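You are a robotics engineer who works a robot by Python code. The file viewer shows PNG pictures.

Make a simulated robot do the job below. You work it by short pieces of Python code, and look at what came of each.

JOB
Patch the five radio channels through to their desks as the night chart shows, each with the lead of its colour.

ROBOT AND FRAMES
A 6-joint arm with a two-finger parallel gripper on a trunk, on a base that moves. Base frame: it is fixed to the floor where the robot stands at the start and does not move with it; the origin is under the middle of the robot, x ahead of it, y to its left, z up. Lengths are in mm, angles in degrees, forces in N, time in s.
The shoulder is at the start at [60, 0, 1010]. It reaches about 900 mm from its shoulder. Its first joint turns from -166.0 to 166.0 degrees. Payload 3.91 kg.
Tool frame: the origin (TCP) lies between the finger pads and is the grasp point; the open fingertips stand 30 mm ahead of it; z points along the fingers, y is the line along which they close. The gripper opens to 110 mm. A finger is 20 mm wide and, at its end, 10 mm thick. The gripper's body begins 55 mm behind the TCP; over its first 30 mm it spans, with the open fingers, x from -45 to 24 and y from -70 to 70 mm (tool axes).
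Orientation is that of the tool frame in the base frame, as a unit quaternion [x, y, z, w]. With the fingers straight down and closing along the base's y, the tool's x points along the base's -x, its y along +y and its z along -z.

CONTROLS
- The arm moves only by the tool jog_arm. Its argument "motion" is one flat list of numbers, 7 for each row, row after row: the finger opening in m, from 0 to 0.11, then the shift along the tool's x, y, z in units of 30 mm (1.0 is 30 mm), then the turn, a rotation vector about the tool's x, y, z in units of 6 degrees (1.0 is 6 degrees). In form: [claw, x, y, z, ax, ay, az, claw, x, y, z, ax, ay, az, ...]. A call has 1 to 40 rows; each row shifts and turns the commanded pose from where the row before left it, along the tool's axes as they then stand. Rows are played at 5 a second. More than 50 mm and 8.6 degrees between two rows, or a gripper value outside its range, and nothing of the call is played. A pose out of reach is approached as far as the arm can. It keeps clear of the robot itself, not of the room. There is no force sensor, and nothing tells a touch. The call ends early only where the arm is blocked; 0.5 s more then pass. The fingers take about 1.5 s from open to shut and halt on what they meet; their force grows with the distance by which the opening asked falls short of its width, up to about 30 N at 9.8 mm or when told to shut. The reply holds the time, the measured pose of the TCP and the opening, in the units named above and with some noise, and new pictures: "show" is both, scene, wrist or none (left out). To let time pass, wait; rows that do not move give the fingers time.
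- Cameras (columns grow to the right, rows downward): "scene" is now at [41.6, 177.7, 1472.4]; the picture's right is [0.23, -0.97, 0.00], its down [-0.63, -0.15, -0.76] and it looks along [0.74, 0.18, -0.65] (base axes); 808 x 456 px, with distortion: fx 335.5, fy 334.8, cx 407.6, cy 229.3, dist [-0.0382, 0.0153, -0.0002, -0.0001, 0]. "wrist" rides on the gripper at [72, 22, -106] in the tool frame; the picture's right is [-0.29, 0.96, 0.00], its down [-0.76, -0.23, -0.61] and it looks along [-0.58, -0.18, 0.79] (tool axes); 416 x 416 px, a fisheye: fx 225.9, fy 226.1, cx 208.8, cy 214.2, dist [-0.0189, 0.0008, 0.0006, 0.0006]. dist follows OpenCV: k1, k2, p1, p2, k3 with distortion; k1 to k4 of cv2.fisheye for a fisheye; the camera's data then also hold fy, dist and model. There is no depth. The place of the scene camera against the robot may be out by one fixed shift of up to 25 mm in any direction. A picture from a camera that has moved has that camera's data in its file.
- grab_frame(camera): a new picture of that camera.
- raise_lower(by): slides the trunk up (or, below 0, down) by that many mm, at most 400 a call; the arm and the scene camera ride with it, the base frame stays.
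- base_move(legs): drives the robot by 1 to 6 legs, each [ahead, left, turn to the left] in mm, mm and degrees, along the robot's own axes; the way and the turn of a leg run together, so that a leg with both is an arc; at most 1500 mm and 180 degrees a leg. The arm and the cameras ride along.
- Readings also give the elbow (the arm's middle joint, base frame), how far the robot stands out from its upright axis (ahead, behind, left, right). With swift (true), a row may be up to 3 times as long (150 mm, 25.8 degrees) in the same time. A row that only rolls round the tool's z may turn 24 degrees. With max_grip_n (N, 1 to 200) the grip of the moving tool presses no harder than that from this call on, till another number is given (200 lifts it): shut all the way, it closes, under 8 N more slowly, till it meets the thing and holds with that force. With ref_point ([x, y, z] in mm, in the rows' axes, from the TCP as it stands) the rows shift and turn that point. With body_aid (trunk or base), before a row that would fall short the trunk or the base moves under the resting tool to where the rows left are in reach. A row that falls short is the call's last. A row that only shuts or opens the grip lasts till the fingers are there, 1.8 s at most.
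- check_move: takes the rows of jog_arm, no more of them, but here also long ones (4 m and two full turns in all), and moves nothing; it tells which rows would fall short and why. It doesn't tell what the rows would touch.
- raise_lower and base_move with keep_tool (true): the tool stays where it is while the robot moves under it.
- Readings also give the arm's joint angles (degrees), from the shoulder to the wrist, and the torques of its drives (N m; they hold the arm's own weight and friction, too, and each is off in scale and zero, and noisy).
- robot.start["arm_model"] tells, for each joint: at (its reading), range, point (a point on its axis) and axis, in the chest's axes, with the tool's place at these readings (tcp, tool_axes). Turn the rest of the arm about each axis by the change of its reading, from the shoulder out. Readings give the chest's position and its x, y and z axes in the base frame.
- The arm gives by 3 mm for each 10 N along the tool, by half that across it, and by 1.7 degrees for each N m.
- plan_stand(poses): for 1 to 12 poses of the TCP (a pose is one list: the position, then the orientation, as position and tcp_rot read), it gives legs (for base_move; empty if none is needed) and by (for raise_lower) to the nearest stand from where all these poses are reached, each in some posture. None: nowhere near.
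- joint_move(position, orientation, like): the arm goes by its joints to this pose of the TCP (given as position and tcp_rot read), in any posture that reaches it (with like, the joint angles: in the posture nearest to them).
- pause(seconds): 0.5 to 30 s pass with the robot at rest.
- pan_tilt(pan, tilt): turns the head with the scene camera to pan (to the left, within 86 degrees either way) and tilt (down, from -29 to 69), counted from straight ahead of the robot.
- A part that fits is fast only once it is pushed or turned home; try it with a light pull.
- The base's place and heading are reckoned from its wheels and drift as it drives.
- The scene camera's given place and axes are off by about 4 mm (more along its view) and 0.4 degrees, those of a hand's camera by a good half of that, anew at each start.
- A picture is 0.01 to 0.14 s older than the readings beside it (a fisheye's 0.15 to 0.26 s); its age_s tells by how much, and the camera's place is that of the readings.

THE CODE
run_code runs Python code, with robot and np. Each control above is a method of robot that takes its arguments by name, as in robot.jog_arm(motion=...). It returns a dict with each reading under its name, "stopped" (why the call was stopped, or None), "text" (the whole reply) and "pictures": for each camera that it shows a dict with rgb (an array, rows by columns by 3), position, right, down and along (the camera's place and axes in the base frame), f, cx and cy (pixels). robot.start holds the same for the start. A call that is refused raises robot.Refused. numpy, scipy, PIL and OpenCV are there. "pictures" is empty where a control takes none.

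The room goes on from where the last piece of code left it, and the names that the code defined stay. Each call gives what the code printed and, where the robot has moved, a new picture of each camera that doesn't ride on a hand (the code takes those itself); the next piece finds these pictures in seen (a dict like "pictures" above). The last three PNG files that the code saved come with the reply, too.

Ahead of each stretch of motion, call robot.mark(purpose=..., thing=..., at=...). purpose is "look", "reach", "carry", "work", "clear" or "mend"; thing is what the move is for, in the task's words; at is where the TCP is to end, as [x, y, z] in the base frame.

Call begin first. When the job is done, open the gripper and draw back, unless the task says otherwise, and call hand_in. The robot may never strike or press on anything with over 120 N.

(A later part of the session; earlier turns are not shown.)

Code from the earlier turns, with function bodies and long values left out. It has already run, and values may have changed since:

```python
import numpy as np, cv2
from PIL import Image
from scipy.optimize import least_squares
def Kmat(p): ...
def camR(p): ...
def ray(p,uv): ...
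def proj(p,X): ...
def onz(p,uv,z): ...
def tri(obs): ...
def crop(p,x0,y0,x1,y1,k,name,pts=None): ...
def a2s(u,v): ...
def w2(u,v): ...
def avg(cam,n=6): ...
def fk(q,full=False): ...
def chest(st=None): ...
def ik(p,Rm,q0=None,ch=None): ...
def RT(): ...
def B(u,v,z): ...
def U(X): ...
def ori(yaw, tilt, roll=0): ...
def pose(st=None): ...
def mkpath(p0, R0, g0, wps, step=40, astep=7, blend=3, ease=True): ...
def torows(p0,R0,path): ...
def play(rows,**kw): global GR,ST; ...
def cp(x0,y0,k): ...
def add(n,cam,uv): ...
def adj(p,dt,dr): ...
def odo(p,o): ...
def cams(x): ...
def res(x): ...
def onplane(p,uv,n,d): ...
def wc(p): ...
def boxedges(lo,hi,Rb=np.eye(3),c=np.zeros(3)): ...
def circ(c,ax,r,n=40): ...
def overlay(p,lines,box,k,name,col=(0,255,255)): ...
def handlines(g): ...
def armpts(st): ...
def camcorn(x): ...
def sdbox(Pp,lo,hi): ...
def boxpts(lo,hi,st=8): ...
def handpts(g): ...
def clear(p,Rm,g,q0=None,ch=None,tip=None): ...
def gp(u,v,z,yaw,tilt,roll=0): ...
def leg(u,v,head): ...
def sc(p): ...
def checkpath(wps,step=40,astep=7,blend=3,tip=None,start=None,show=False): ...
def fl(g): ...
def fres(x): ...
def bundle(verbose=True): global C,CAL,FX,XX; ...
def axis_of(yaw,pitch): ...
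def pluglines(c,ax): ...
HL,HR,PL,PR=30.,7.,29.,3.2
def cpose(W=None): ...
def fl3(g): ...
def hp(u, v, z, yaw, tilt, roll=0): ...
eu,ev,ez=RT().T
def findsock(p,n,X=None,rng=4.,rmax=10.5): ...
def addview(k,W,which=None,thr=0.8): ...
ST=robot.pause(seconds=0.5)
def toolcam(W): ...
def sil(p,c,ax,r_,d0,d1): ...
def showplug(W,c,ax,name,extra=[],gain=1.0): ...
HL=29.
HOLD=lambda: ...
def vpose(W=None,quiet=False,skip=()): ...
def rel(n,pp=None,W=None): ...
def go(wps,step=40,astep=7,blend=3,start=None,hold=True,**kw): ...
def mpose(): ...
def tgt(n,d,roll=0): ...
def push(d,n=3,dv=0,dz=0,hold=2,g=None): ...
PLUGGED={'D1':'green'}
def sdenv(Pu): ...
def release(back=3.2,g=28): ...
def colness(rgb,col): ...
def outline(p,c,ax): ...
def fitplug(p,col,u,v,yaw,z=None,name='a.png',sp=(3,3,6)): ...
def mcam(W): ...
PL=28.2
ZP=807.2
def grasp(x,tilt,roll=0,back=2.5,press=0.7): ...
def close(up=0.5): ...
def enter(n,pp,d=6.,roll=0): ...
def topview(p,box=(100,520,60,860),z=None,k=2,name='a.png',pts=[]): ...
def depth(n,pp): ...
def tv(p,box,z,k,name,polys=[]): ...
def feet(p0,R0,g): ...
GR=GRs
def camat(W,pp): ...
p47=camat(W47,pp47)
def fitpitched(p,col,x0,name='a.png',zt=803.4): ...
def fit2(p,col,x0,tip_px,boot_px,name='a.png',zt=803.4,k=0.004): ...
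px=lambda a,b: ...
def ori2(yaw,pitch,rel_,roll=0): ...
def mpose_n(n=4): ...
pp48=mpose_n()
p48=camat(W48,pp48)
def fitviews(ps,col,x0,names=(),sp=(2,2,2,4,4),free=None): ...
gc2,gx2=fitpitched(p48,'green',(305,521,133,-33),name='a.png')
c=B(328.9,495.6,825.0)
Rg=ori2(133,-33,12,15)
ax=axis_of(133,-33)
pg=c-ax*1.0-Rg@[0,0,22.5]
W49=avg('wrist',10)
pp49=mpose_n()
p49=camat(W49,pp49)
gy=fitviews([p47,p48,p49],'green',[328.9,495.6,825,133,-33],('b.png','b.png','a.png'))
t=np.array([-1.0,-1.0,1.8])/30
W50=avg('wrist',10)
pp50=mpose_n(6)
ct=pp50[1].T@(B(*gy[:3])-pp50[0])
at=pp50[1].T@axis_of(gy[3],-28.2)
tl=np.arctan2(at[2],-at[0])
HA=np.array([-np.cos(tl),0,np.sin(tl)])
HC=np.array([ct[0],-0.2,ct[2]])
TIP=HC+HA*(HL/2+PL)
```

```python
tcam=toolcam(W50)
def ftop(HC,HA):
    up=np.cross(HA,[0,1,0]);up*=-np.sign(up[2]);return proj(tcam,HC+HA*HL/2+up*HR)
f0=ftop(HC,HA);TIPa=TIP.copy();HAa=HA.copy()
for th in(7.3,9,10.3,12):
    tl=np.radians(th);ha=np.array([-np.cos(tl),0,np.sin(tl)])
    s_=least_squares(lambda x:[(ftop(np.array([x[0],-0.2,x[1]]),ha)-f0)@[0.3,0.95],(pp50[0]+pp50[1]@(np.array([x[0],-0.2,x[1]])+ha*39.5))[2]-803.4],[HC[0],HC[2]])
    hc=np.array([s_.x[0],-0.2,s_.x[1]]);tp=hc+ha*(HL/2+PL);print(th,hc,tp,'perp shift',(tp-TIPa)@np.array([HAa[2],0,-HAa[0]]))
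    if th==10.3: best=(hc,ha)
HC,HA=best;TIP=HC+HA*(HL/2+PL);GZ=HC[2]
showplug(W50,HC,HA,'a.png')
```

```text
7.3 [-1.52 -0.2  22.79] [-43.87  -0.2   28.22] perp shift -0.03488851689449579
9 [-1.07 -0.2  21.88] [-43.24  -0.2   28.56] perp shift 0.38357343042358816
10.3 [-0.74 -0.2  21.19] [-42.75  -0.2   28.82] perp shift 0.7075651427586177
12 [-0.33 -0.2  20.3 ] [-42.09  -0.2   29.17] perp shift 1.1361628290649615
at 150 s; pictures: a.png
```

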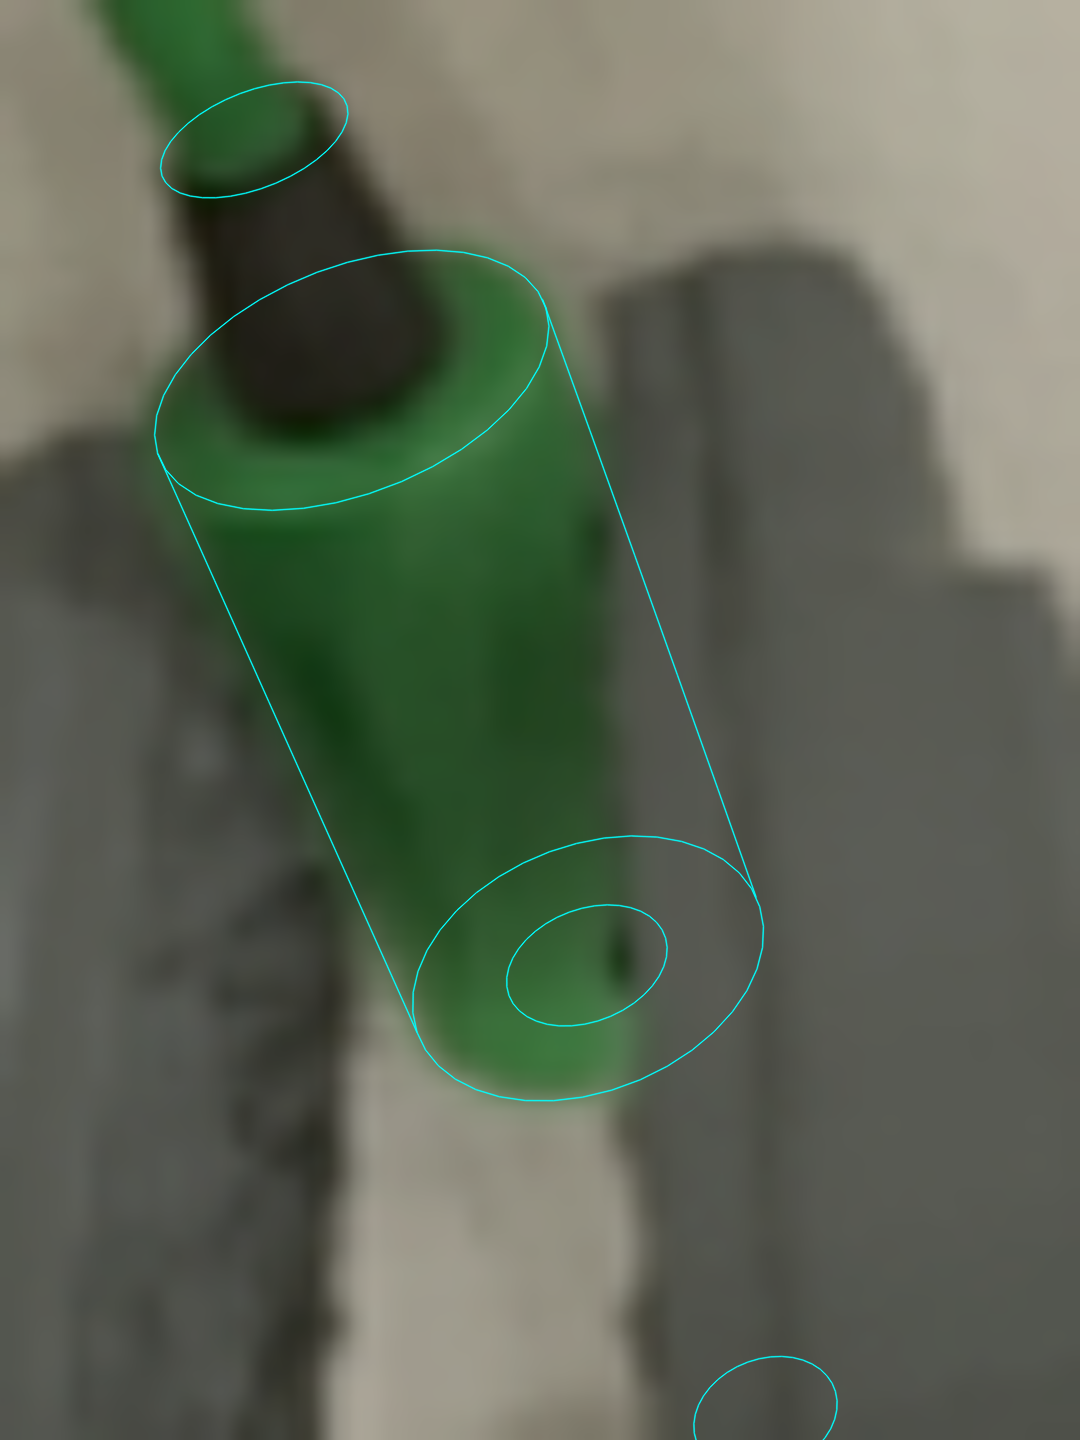

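```python
p0,R0=pp50
wps=[(p0-R0[:,2]*28,R0,0,12),(*gp(329,494,892,88,-6,3),0,16),(*gp(341,455,908,42,4,0),0,16),(*gp(362,405,932,10,8,0),0,18),(*tgt('AMB',-12),0,14),(*tgt('AMB',-7),0,5)]
checkpath(wps,astep=8,tip=TIP,show=True)
```

```text
0 [327.22 505.33 844.67] [-15.  65.   0.  81. -37.  44. -83.] [(20.6, 'fore/chart'), (21.4, 'body/gus')]
1 [327.1  507.62 849.81] [-15.  65.   0.  81. -37.  44. -83.] [(22.8, 'fore/chart'), (23.1, 'body/gus')]
2 [326.96 510.81 858.  ] [-15.  64.   0.  82. -36.  45. -83.] [(26.2, 'body/gus'), (26.8, 'fore/chart')]
3 [327.02 512.62 867.64] [-15.  62.   0.  82. -33.  46. -83.] [(31.0, 'body/gus'), (33.9, 'fore/chart')]
4 [327.35 511.94 876.54] [-14.  61.   0.  82. -30.  47. -83.] [(36.5, 'body/gus'), (43.3, 'fore/chart')]
5 [327.93 508.91 884.7 ] [-12.  60.   0.  81. -25.  47. -82.] [(43.0, 'body/gus'), (48.1, 'fore/gus')]
6 [328.56 505.32 892.68] [-11.  58.   0.  81. -20.  47. -81.] [(41.9, 'body/bay'), (48.8, 'fore/gus')]
7 [329.2  501.73 900.67] [ -9.  57.   0.  81. -15.  47. -79.] [(33.8, 'body/bay'), (50.4, 'fore/gus')]
8 [330.01 497.53 907.66] [ -7.  56.   0.  82. -11.  47. -77.] [(30.2, 'body/bay'), (52.0, 'fore/gus')]
9 [331.1  492.35 913.06] [ -5.  55.   0.  82.  -7.  47. -74.] [(31.1, 'body/bay'), (51.3, 'neck/bay')]
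10 [332.49 486.15 916.83] [ -3.  54.   0.  83.  -5.  46. -70.] [(29.0, 'body/bay'), (47.6, 'cam/chart')]
11 [334.08 479.27 919.5 ] [ -2.  54.   0.  83.  -3.  45. -66.] [(23.2, 'body/bay'), (38.8, 'cam/chart')]
12 [335.67 472.38 922.13] [ -1.  53.   0.  84.  -1.  44. -61.] [(15.1, 'body/bay'), (31.1, 'cam/chart')]
13 [337.26 465.48 924.76] [  1.  52.   0.  84.   1.  43. -56.] [(13.9, 'body/bay'), (24.6, 'cam/chart')]
14 [339.29 457.84 927.85] [  2.  52.   0.  85.   3.  42. -51.] [(13.3, 'body/bay'), (19.2, 'cam/chart')]
15 [342.25 448.68 931.89] [  4.  51.   0.  85.   4.  41. -46.] [(13.2, 'body/bay'), (15.3, 'cam/chart')]
16 [346.11 438.02 936.85] [  5.  51.   0.  85.   5.  40. -40.] [(13.1, 'cam/chart'), (13.5, 'body/bay')]
17 [350.68 426.19 942.53] [  6.  50.   0.  85.   5.  39. -34.] [(12.7, 'cam/chart'), (14.1, 'body/bay')]
18 [354.97 414.21 948.14] [  7.  50.   0.  85.   4.  39. -27.] [(12.3, 'cam/chart'), (15.9, 'body/bay')]
19 [358.31 402.   953.42] [  9.  49.   0.  84.   4.  39. -22.] [(11.9, 'cam/chart'), (15.1, 'pin/bay')]
20 [360.73 389.67 958.32] [ 10.  49.   0.  84.   4.  38. -19.] [(11.7, 'pin/bay'), (12.5, 'cam/chart')]
21 [363.02 379.85 961.94] [ 11.  48.   0.  84.   4.  38. -16.] [(9.0, 'pin/bay'), (14.2, 'cam/chart')]
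22 [365.23 373.84 964.12] [ 11.  48.   0.  83.   4.  38. -15.] [(6.6, 'pin/bay'), (16.4, 'cam/chart')]
23 [366.98 371.64 964.92] [ 12.  49.   0.  83.   4.  38. -15.] [(4.8, 'pin/bay'), (18.1, 'cam/chart')]
24 [367.88 371.65 964.92] [ 12.  49.   0.  83.   3.  38. -15.] [(3.9, 'pin/bay'), (19.0, 'cam/chart')]
rows 25 clear [((3.9, 24), 'pin/bay'), ((11.9, 19), 'cam/chart'), ((13.2, 15), 'body/bay'), ((20.6, 0), 'fore/chart'), ((21.4, 0), 'body/gus')]
qmin [-15.  48.   0.  81. -37.  38. -83.] qmax [ 12.  66.   0.  85.   5.  47. -15.] dq [2. 1. 0. 1. 5. 1. 6.]
at 150 s; pictures: none, as the robot has not moved
```

```python
robot.mark(purpose='carry',thing='green lead plug to AMBULANCE',at=list(wps[-1][0]))
go(wps,astep=8,start=pp50)
W=avg('wrist',8);W51=W
pp=rel('AMB',W=W)
Image.fromarray(W['rgb']).resize((1040,1040),Image.LANCZOS).save('w.png')
showplug(W,HC,HA,'a.png')
```

```text
t 155.0 U [366.17 371.6  965.32] err [-1.7  -0.04  0.4 ] rot err [ 0.14 -0.14  0.28] gap 13.9 
 q [11.6, 48.5, 0.0, 83.3, 3.3, 38.0, -14.0] tau [0.08, -18.9, -0.11, -4.88, 0.1, -0.21, -0.02] chest z 1149.2
['D5', 'FLOOD', 'POWER'] corr [1.05 1.67 0.43] [-0.01  0.02 -0.01] rms px 0.02 sd [0.7  0.59 0.55]
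tip-AMB [-7.23  1.4   0.48] yaw -0.26 pitch 0.12
at 155 s; pictures: scene, w.png, a.png
```

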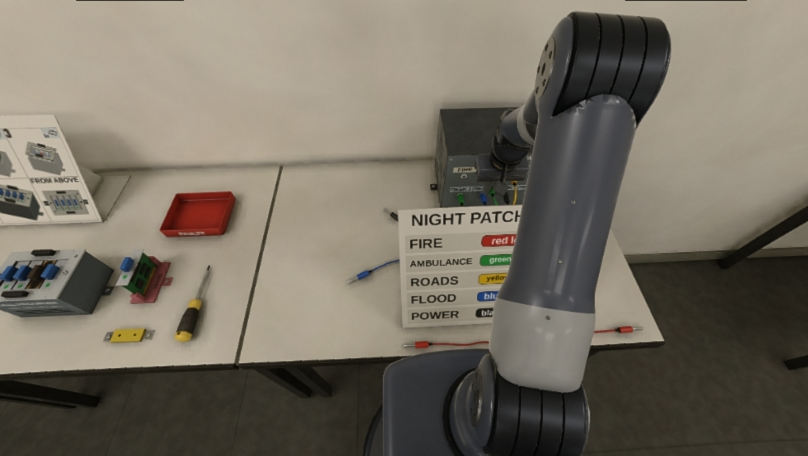

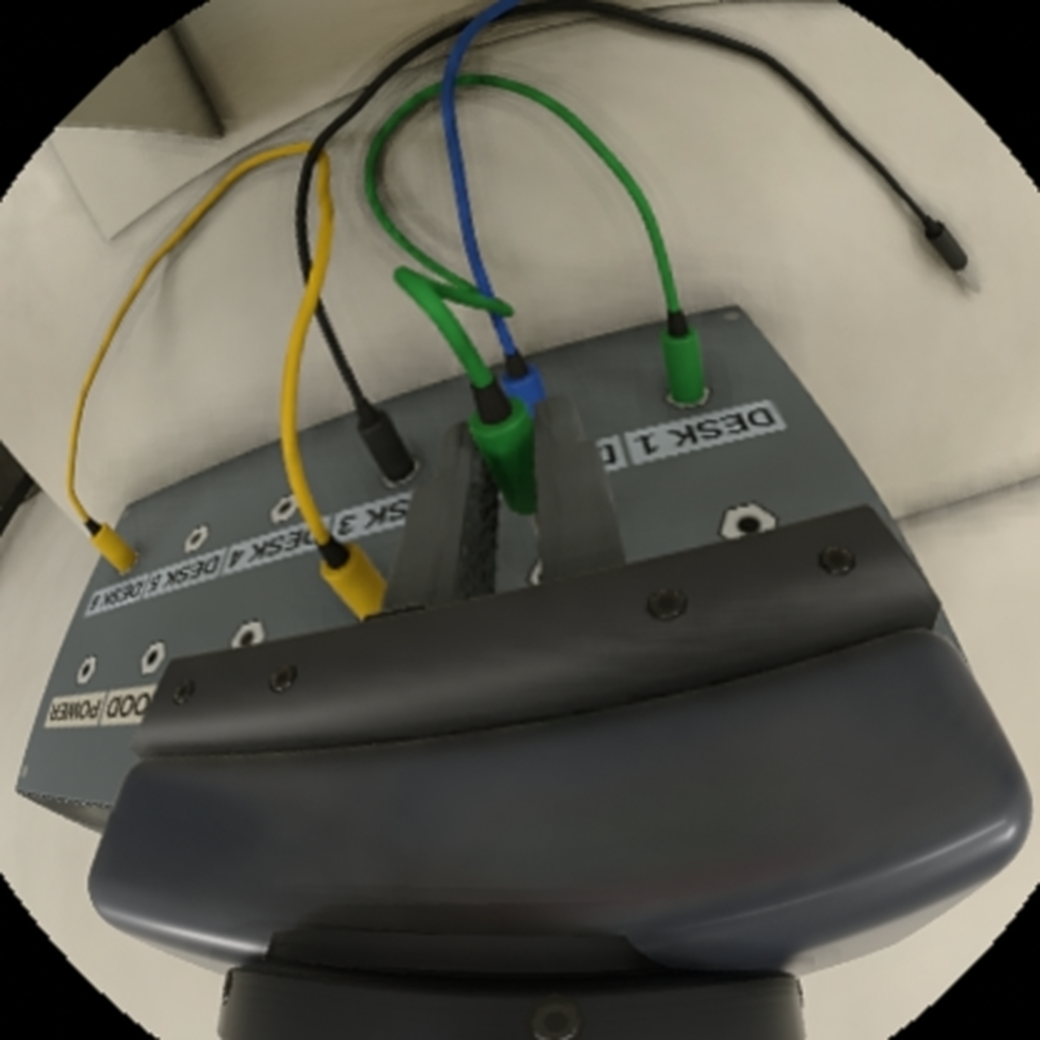

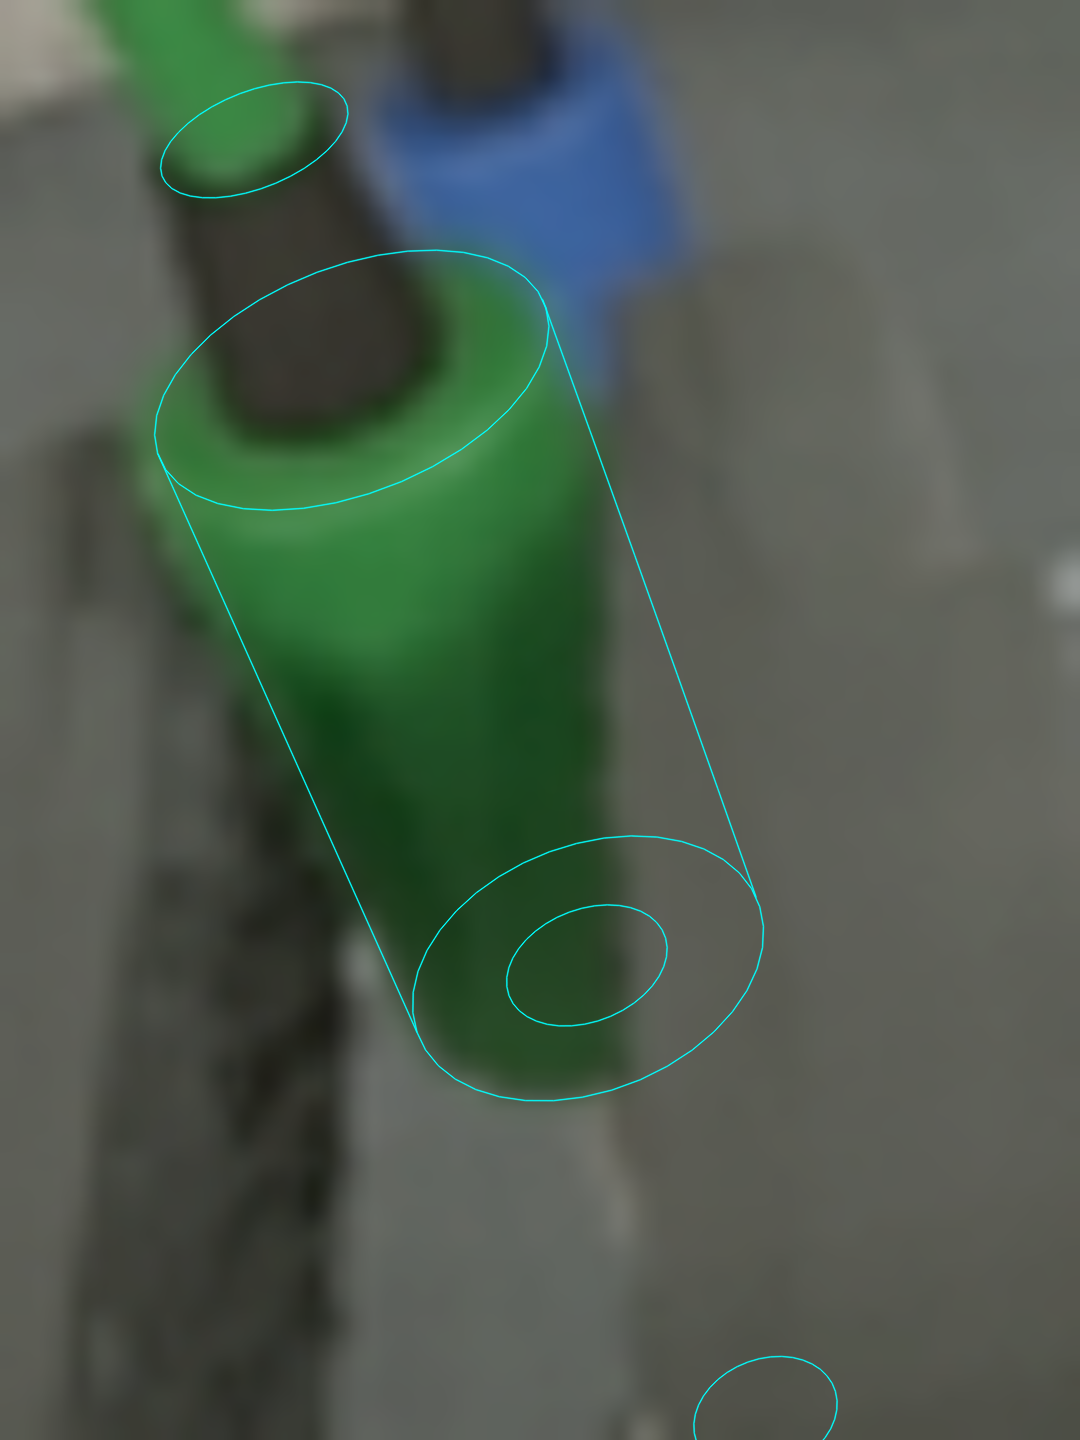

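```python
tl=np.radians(11);HA=np.array([-np.cos(tl),0,np.sin(tl)]);HC=np.array([-0.57,-0.2,20.8]);TIP=HC+HA*(HL/2+PL)
robot.mark(purpose='work',thing='green plug into AMBULANCE',at=list(tgt('AMB',28)[0]))
W,pp=enter('AMB',pp)
showplug(W,HC,HA,'a.png')
```

```text
t 156.7 U [380.35 370.44 965.61] err [-0.51 -1.67  1.09] rot err [ 0.09  0.02 -0.24] gap 13.9 
 q [11.5, 49.8, 0.0, 80.7, 3.4, 38.8, -14.6] tau [-0.42, -17.92, -0.12, -4.83, 0.15, -0.3, -0.03] chest z 1149.2
['D4', 'D5', 'FIRE', 'COAST', 'FLOOD', 'POWER'] corr [ 0.46  0.39 -0.24] [-0.03 -0.01  0.  ] rms px 0.09 sd [0.21 0.36 0.27]
tip-AMB [ 5.78 -0.22  0.66] yaw 0.24 pitch -0.09
at 157 s; pictures: scene, a.png
```

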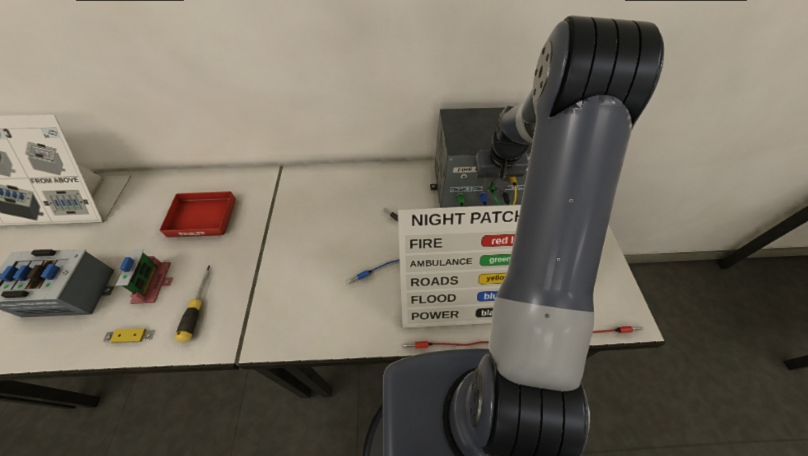

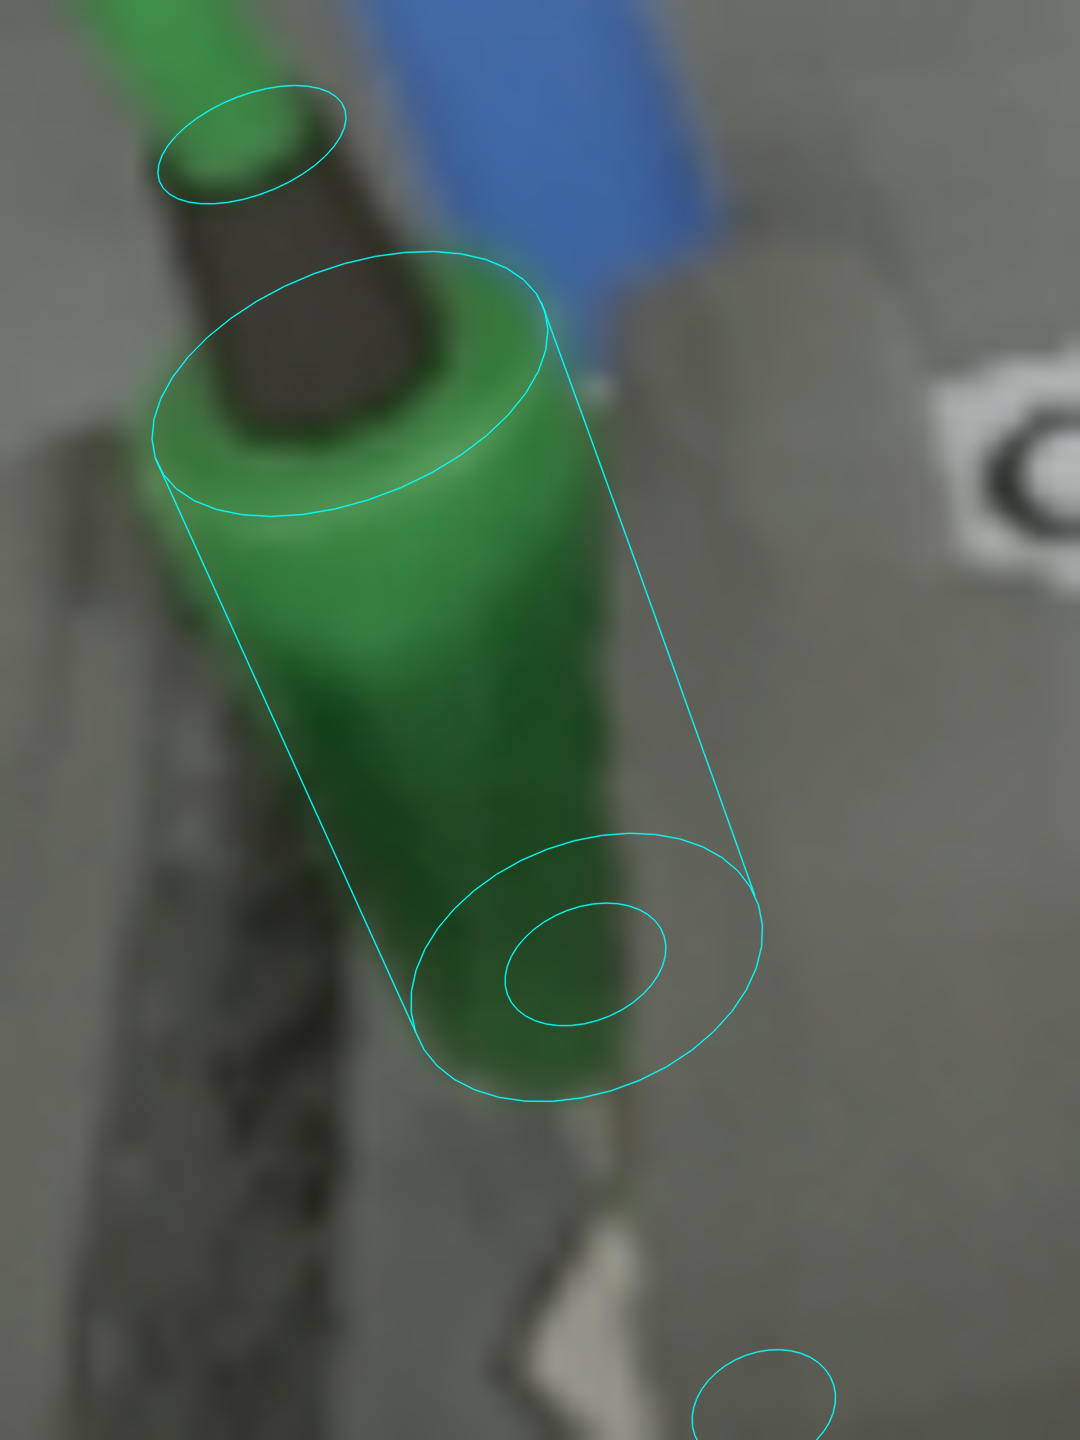

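```python
d=depth('AMB',pp)
push(31.5,n=7,dz=-0.2,dv=0.5*(0.4-d[1]))
W=avg('wrist',4);pp=rel('AMB',W=W);d1=depth('AMB',pp)
showplug(W,HC,HA,'a.png')
if d1[0]>26.5:
    push(-12.8,n=3)
    W=avg('wrist',6);pp=rel('AMB',W=W)
W52=W;pp52=pp
Image.fromarray(W['rgb']).resize((1040,1040),Image.LANCZOS).save('w.png')
```

```text
t 158.6 gap 13.8 tau [-1.61, -22.02, 0.19, -13.01, 0.58, -4.44, -0.02]
['D5', 'FIRE', 'COAST', 'FLOOD', 'POWER'] corr [ 0.15  1.18 -1.06] [0.02 0.02 0.01] rms px 0.03 sd [0.2  0.33 0.26]
tip-AMB [28.7   0.18 -0.1 ] yaw 0.18 pitch -0.73
t 159.7 gap 13.8 tau [0.31, -18.83, -0.03, -2.11, -0.05, 1.21, -0.07]
['D5', 'FIRE', 'COAST', 'FLOOD'] corr [ 1.1   0.03 -1.16] [-0.01  0.03 -0.05] rms px 0.03 sd [0.2  0.36 0.26]
tip-AMB [28.73  0.19  0.13] yaw 0.10 pitch 0.41
at 160 s; pictures: scene, a.png, w.png
```

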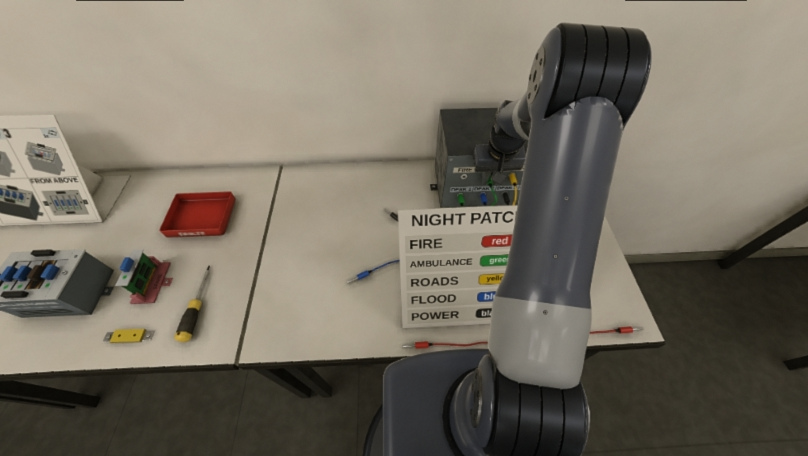

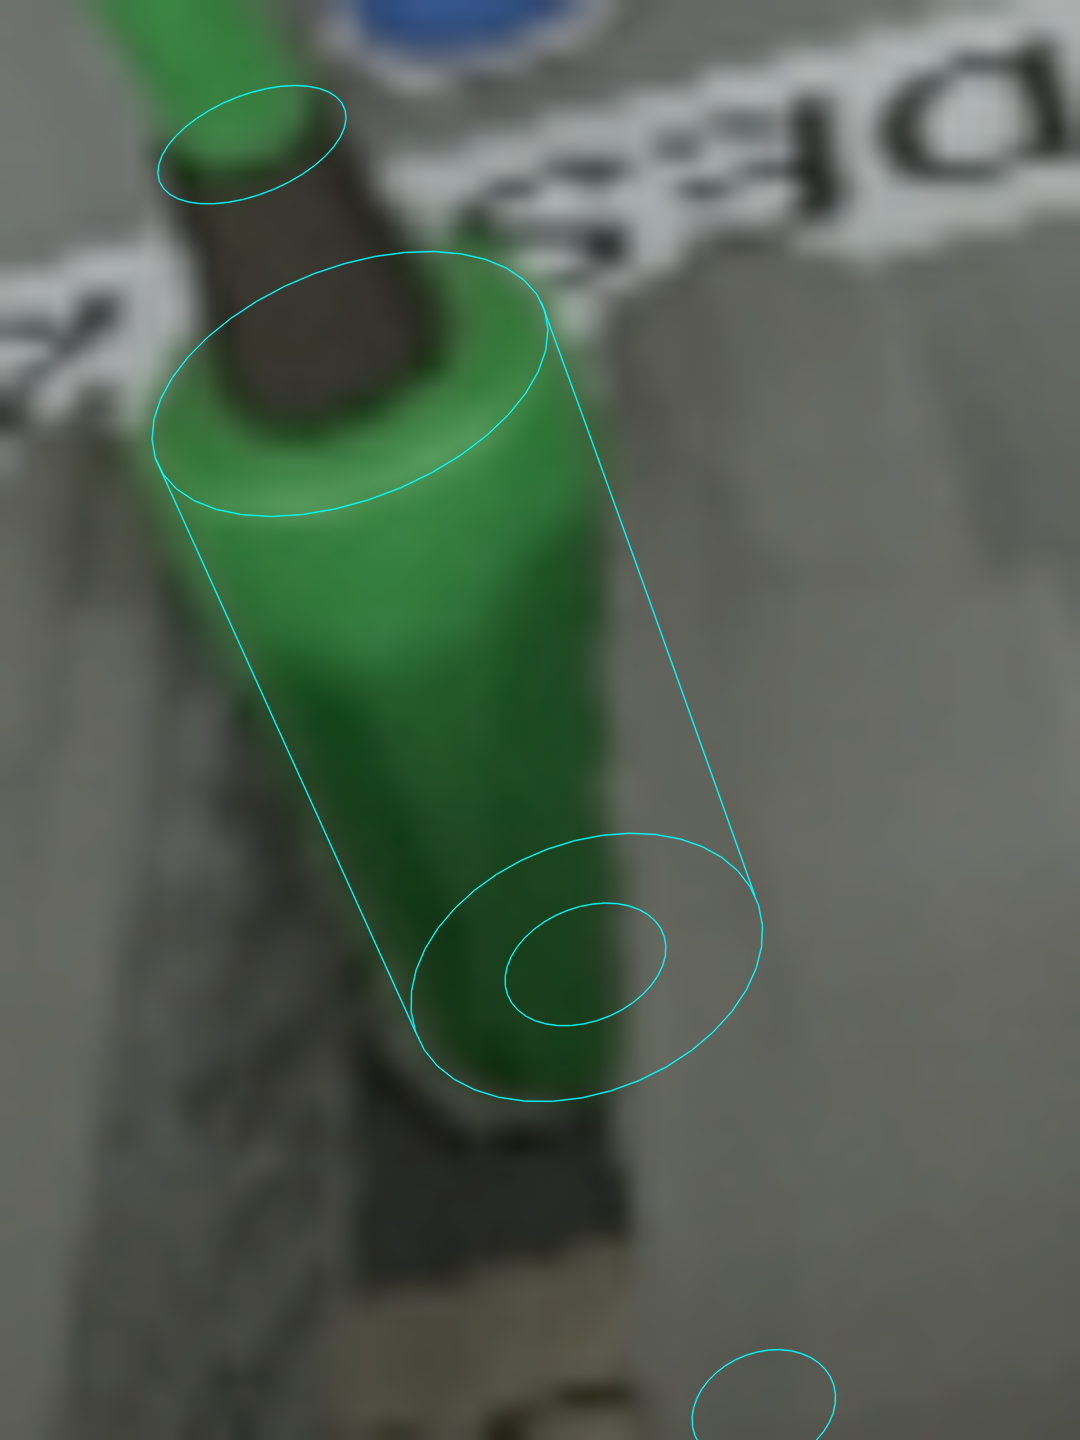

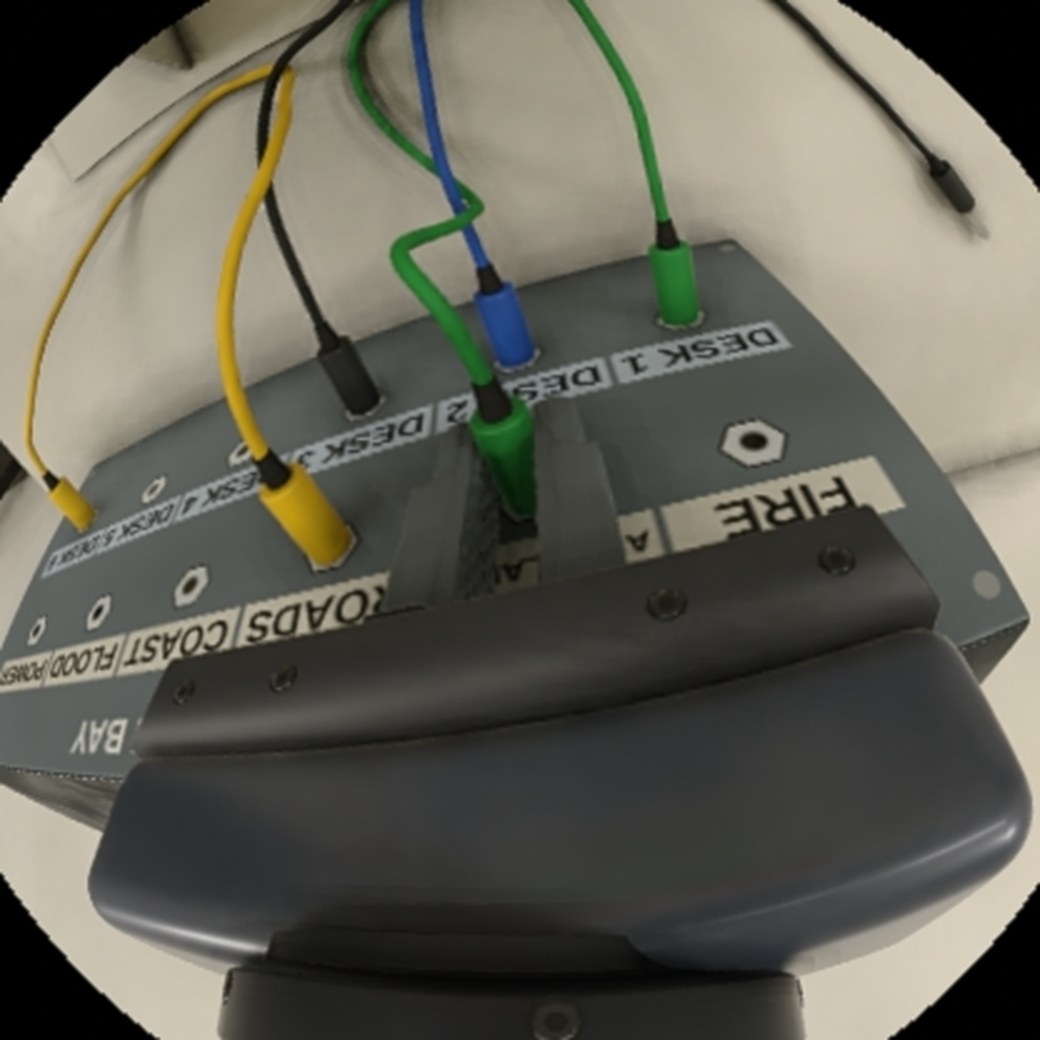

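```python
PLUGGED['AMB']='green'
S52=avg('scene',8);ps=sc(S52)
rR=fitplug(ps,'red',45,82,-90,name='a.png');rL=fitplug(ps,'red',31,567,90,name=None)
topview(ps,(-40,420,-60,660),ZP,2,'b.png')
pg,Rg,gz=grasp(rR,18,0,back=3.2,press=0.6);ar=axis_of(rR[2],0)
p0,R0=pp52;GZ=24
wps=[(p0-R0[:,2]*28-eu*4,R0,28,14),(*gp(388,335,990,-2,9),28,40),(*gp(385,190,1010,-12,9),28,48),(*gp(300,85,1020,-42,12),28,48),(*gp(130,70,985,-75,16),28,48),(pg+ez*40-ar*4,Rg,28,30)]
GRs=GR;GR=28;checkpath(wps,show=True,start=pp52);GR=GRs
print(ST['text'])
```

```text
red fit [ 43.36  77.56 -86.55]
red fit [ 30.74 561.8   92.55]
0 [402.59 371.83 966.77] [ 11.  52.   0.  76.   3.  41. -14.] [(4.4, 'fing/bay'), (7.0, 'fing/AMB')]
1 [400.35 371.83 973.2 ] [ 11.  51.   0.  76.   3.  41. -14.] [(6.7, 'fing/bay'), (7.0, 'fing/AMB')]
2 [396.08 366.74 984.68] [ 12.  49.   0.  77.   3.  43. -14.] [(5.7, 'fing/AMB'), (11.3, 'fing/bay')]
3 [390.59 349.76 999.17] [ 13.  48.   0.  76.   3.  46. -14.] [(16.7, 'fing/AMB'), (16.8, 'fing/bay')]
4 [ 386.17  318.44 1011.71] [ 17.  47.   0.  75.   3.  49. -15.] [(20.7, 'fing/bay'), (29.5, 'fing/ROADS')]
5 [ 383.2   275.55 1021.66] [ 21.  48.   0.  71.   3.  52. -16.] [(22.7, 'fing/bay'), (40.0, 'fing/ROADS')]
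6 [ 380.22  231.31 1027.99] [ 25.  49.   0.  67.   3.  54. -17.] [(24.3, 'fing/bay'), (67.3, 'fing/ROADS')]
7 [ 371.8   193.87 1032.77] [ 29.  50.   0.  65.   3.  56. -16.] [(31.0, 'fing/bay'), (73.3, 'fore/gus')]
8 [ 357.66  163.65 1036.23] [ 32.  50.   0.  65.   2.  56. -13.] [(43.0, 'fing/bay'), (70.1, 'cam/chart')]
9 [ 338.74  139.48 1038.6 ] [35. 49.  0. 66.  2. 54. -8.] [(59.8, 'fing/bay'), (64.5, 'cam/chart')]
10 [ 318.79  116.66 1040.54] [38. 48.  0. 68.  1. 53. -4.] [(60.0, 'cam/chart'), (77.9, 'fing/bay')]
11 [ 294.82   99.3  1039.99] [40. 47.  0. 70. -0. 51.  1.] [(55.7, 'cam/chart'), (80.2, 'body/chart')]
12 [ 266.11   88.4  1036.48] [42. 45.  0. 75. -2. 48.  6.] [(52.9, 'cam/chart'), (69.9, 'body/chart')]
13 [ 232.74   83.82 1030.08] [45. 43.  0. 80. -4. 44. 12.] [(50.4, 'cam/chart'), (56.3, 'body/chart')]
14 [ 197.84   81.34 1022.73] [47. 41.  0. 86. -6. 40. 18.] [(51.2, 'body/chart'), (54.7, 'cam/chart')]
15 [ 164.13   79.19 1014.28] [50. 39.  0. 91. -8. 36. 24.] [(58.4, 'body/chart'), (66.6, 'cam/chart')]
16 [ 135.91   78.61 1000.82] [ 52.  39.   0.  95. -11.  32.  30.] [(67.3, 'body/chart'), (75.5, 'cam/chart')]
17 [113.67  79.71 981.9 ] [ 54.  40.   0.  98. -14.  28.  35.] [(71.8, 'body/chart'), (78.7, 'cam/chart')]
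18 [ 96.88  82.37 958.  ] [ 55.  42.   0. 101. -18.  23.  40.] [(71.2, 'body/chart'), (76.8, 'cam/chart')]
19 [ 81.23  85.35 933.06] [ 56.  45.   0. 103. -24.  18.  47.] [(69.5, 'body/chart'), (73.9, 'cam/chart')]
20 [ 65.63  88.32 908.19] [ 58.  48.   0. 105. -33.  14.  57.] [(67.9, 'body/chart'), (71.1, 'cam/chart')]
21 [ 53.11  90.7  888.22] [ 59.  51.   0. 106. -46.  11.  71.] [(66.7, 'body/chart'), (68.9, 'cam/chart')]
22 [ 45.39  92.17 875.92] [ 60.  52.   0. 106. -58.   9.  83.] [(66.0, 'body/chart'), (67.5, 'cam/chart')]
23 [ 42.44  92.73 871.22] [ 60.  53.   0. 107. -63.   9.  89.] [(65.7, 'body/chart'), (67.0, 'cam/chart')]
rows 24 clear [((4.4, 0), 'fing/bay'), ((5.7, 2), 'fing/AMB'), ((12.3, 0), 'body/bay'), ((22.4, 3), 'fing/ROADS'), ((34.0, 0), 'neck/bay')]
qmin [ 11.  39.   0.  65. -63.   9. -17.] qmax [ 60.  53.   0. 107.   3.  56.  89.] dq [ 4.  3.  0.  6. 13.  5. 14.]
t: 159.7
position: [807.9, 444.4, 963.5]
tcp_rot: [-0.265, 0.959, 0.026, 0.096]
finger_gap: 13.8
joint angles: [11.1, 52.0, 0.0, 76.2, 3.3, 40.5, -13.8]
joint torques: [0.31, -18.83, -0.03, -2.11, -0.05, 1.21, -0.07]
elbow: [540.4, 339.5, 1395.7]
joints allow a turn about the tool's z of: [180.0, -150.0]
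trunk travel left (down, up): [-590.0, 0.0]
robot x, y, heading: [231.8, 223.0, 30.3]
stands out: [639.0, 296.0, 296.0, 296.0]
chest position: [235.5, 222.0, 1149.7]
chest axes: [[0.8615, 0.5077, -0.0016], [-0.5077, 0.8615, -0.0001], [0.0013, 0.0009, 1.0]]
head pan, tilt: [-3.0, 55.0]
at 160 s; pictures: a.png, b.png
```

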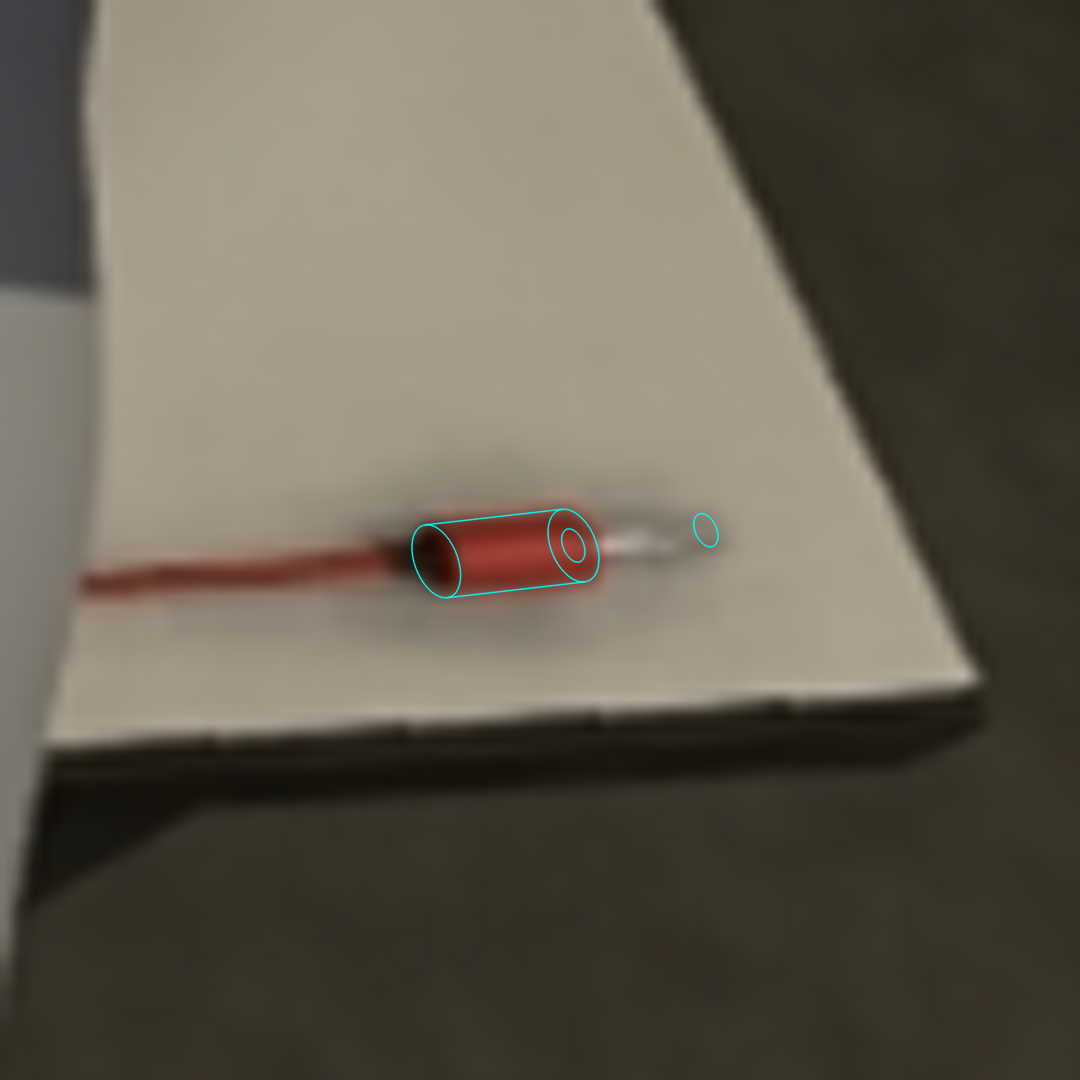

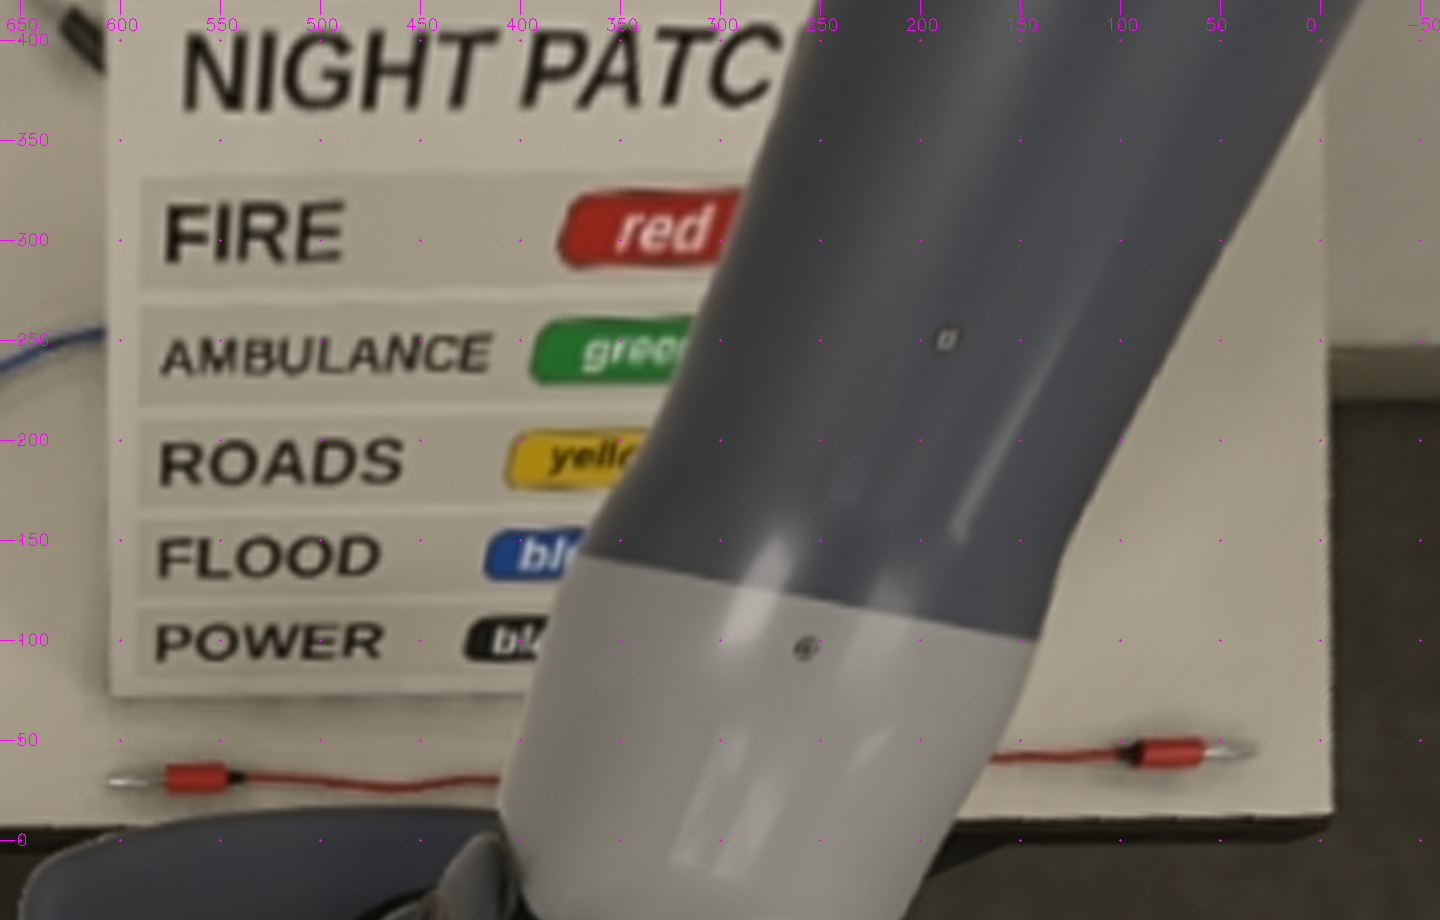

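```python
q=[60,53,0,107,-63,9,89]
for h in(30,20,10,0):
    q,e,o=clear(pg+ez*h,Rg,24,q);print(h,q.round(0),round(e,2),o[:2])
wps[-1]=(pg+ez*40-ar*4,Rg,28,22)
robot.mark(purpose='clear',thing='green plug in AMBULANCE',at=list(wps[0][0]))
release(back=2.8)
robot.mark(purpose='reach',thing='plug of the red lead',at=list(pg))
go(wps)
W53=avg('wrist',6);pp53=mpose_n();p53=camat(W53,pp53)
rRw=fitplug(p53,'red',*rR,name='a.png')
Image.fromarray(W53['rgb']).resize((1040,1040),Image.LANCZOS).save('w.png')
```

```text
30 [ 60.  55.   0. 105. -68.   9.  93.] 0.0 [(61.7, 'cam/chart'), (66.3, 'body/chart')]
20 [ 60.  57.   0. 105. -75.   8. 100.] 0.0 [(56.6, 'cam/chart'), (63.7, 'body/chart')]
10 [ 60.  58.   0. 104. -83.   8. 108.] 0.0 [(51.5, 'cam/chart'), (61.0, 'body/chart')]
0 [ 60.  60.   0. 104. -91.   8. 116.] 0.0 [(46.5, 'cam/chart'), (58.3, 'body/chart')]
t 166.1 U [ 41.99  90.81 872.14] err [-0.45 -1.92  0.92] rot err [-0.13  0.28 -0.27] gap 27.9 
 q [60.1, 53.1, 0.0, 106.1, -58.1, 9.0, 82.9] tau [0.24, -16.46, 0.01, -2.5, 0.1, -0.02, -0.04] chest z 1149.2
red fit [ 39.95  79.14 -89.18]
at 166 s; pictures: scene, a.png, w.png
```

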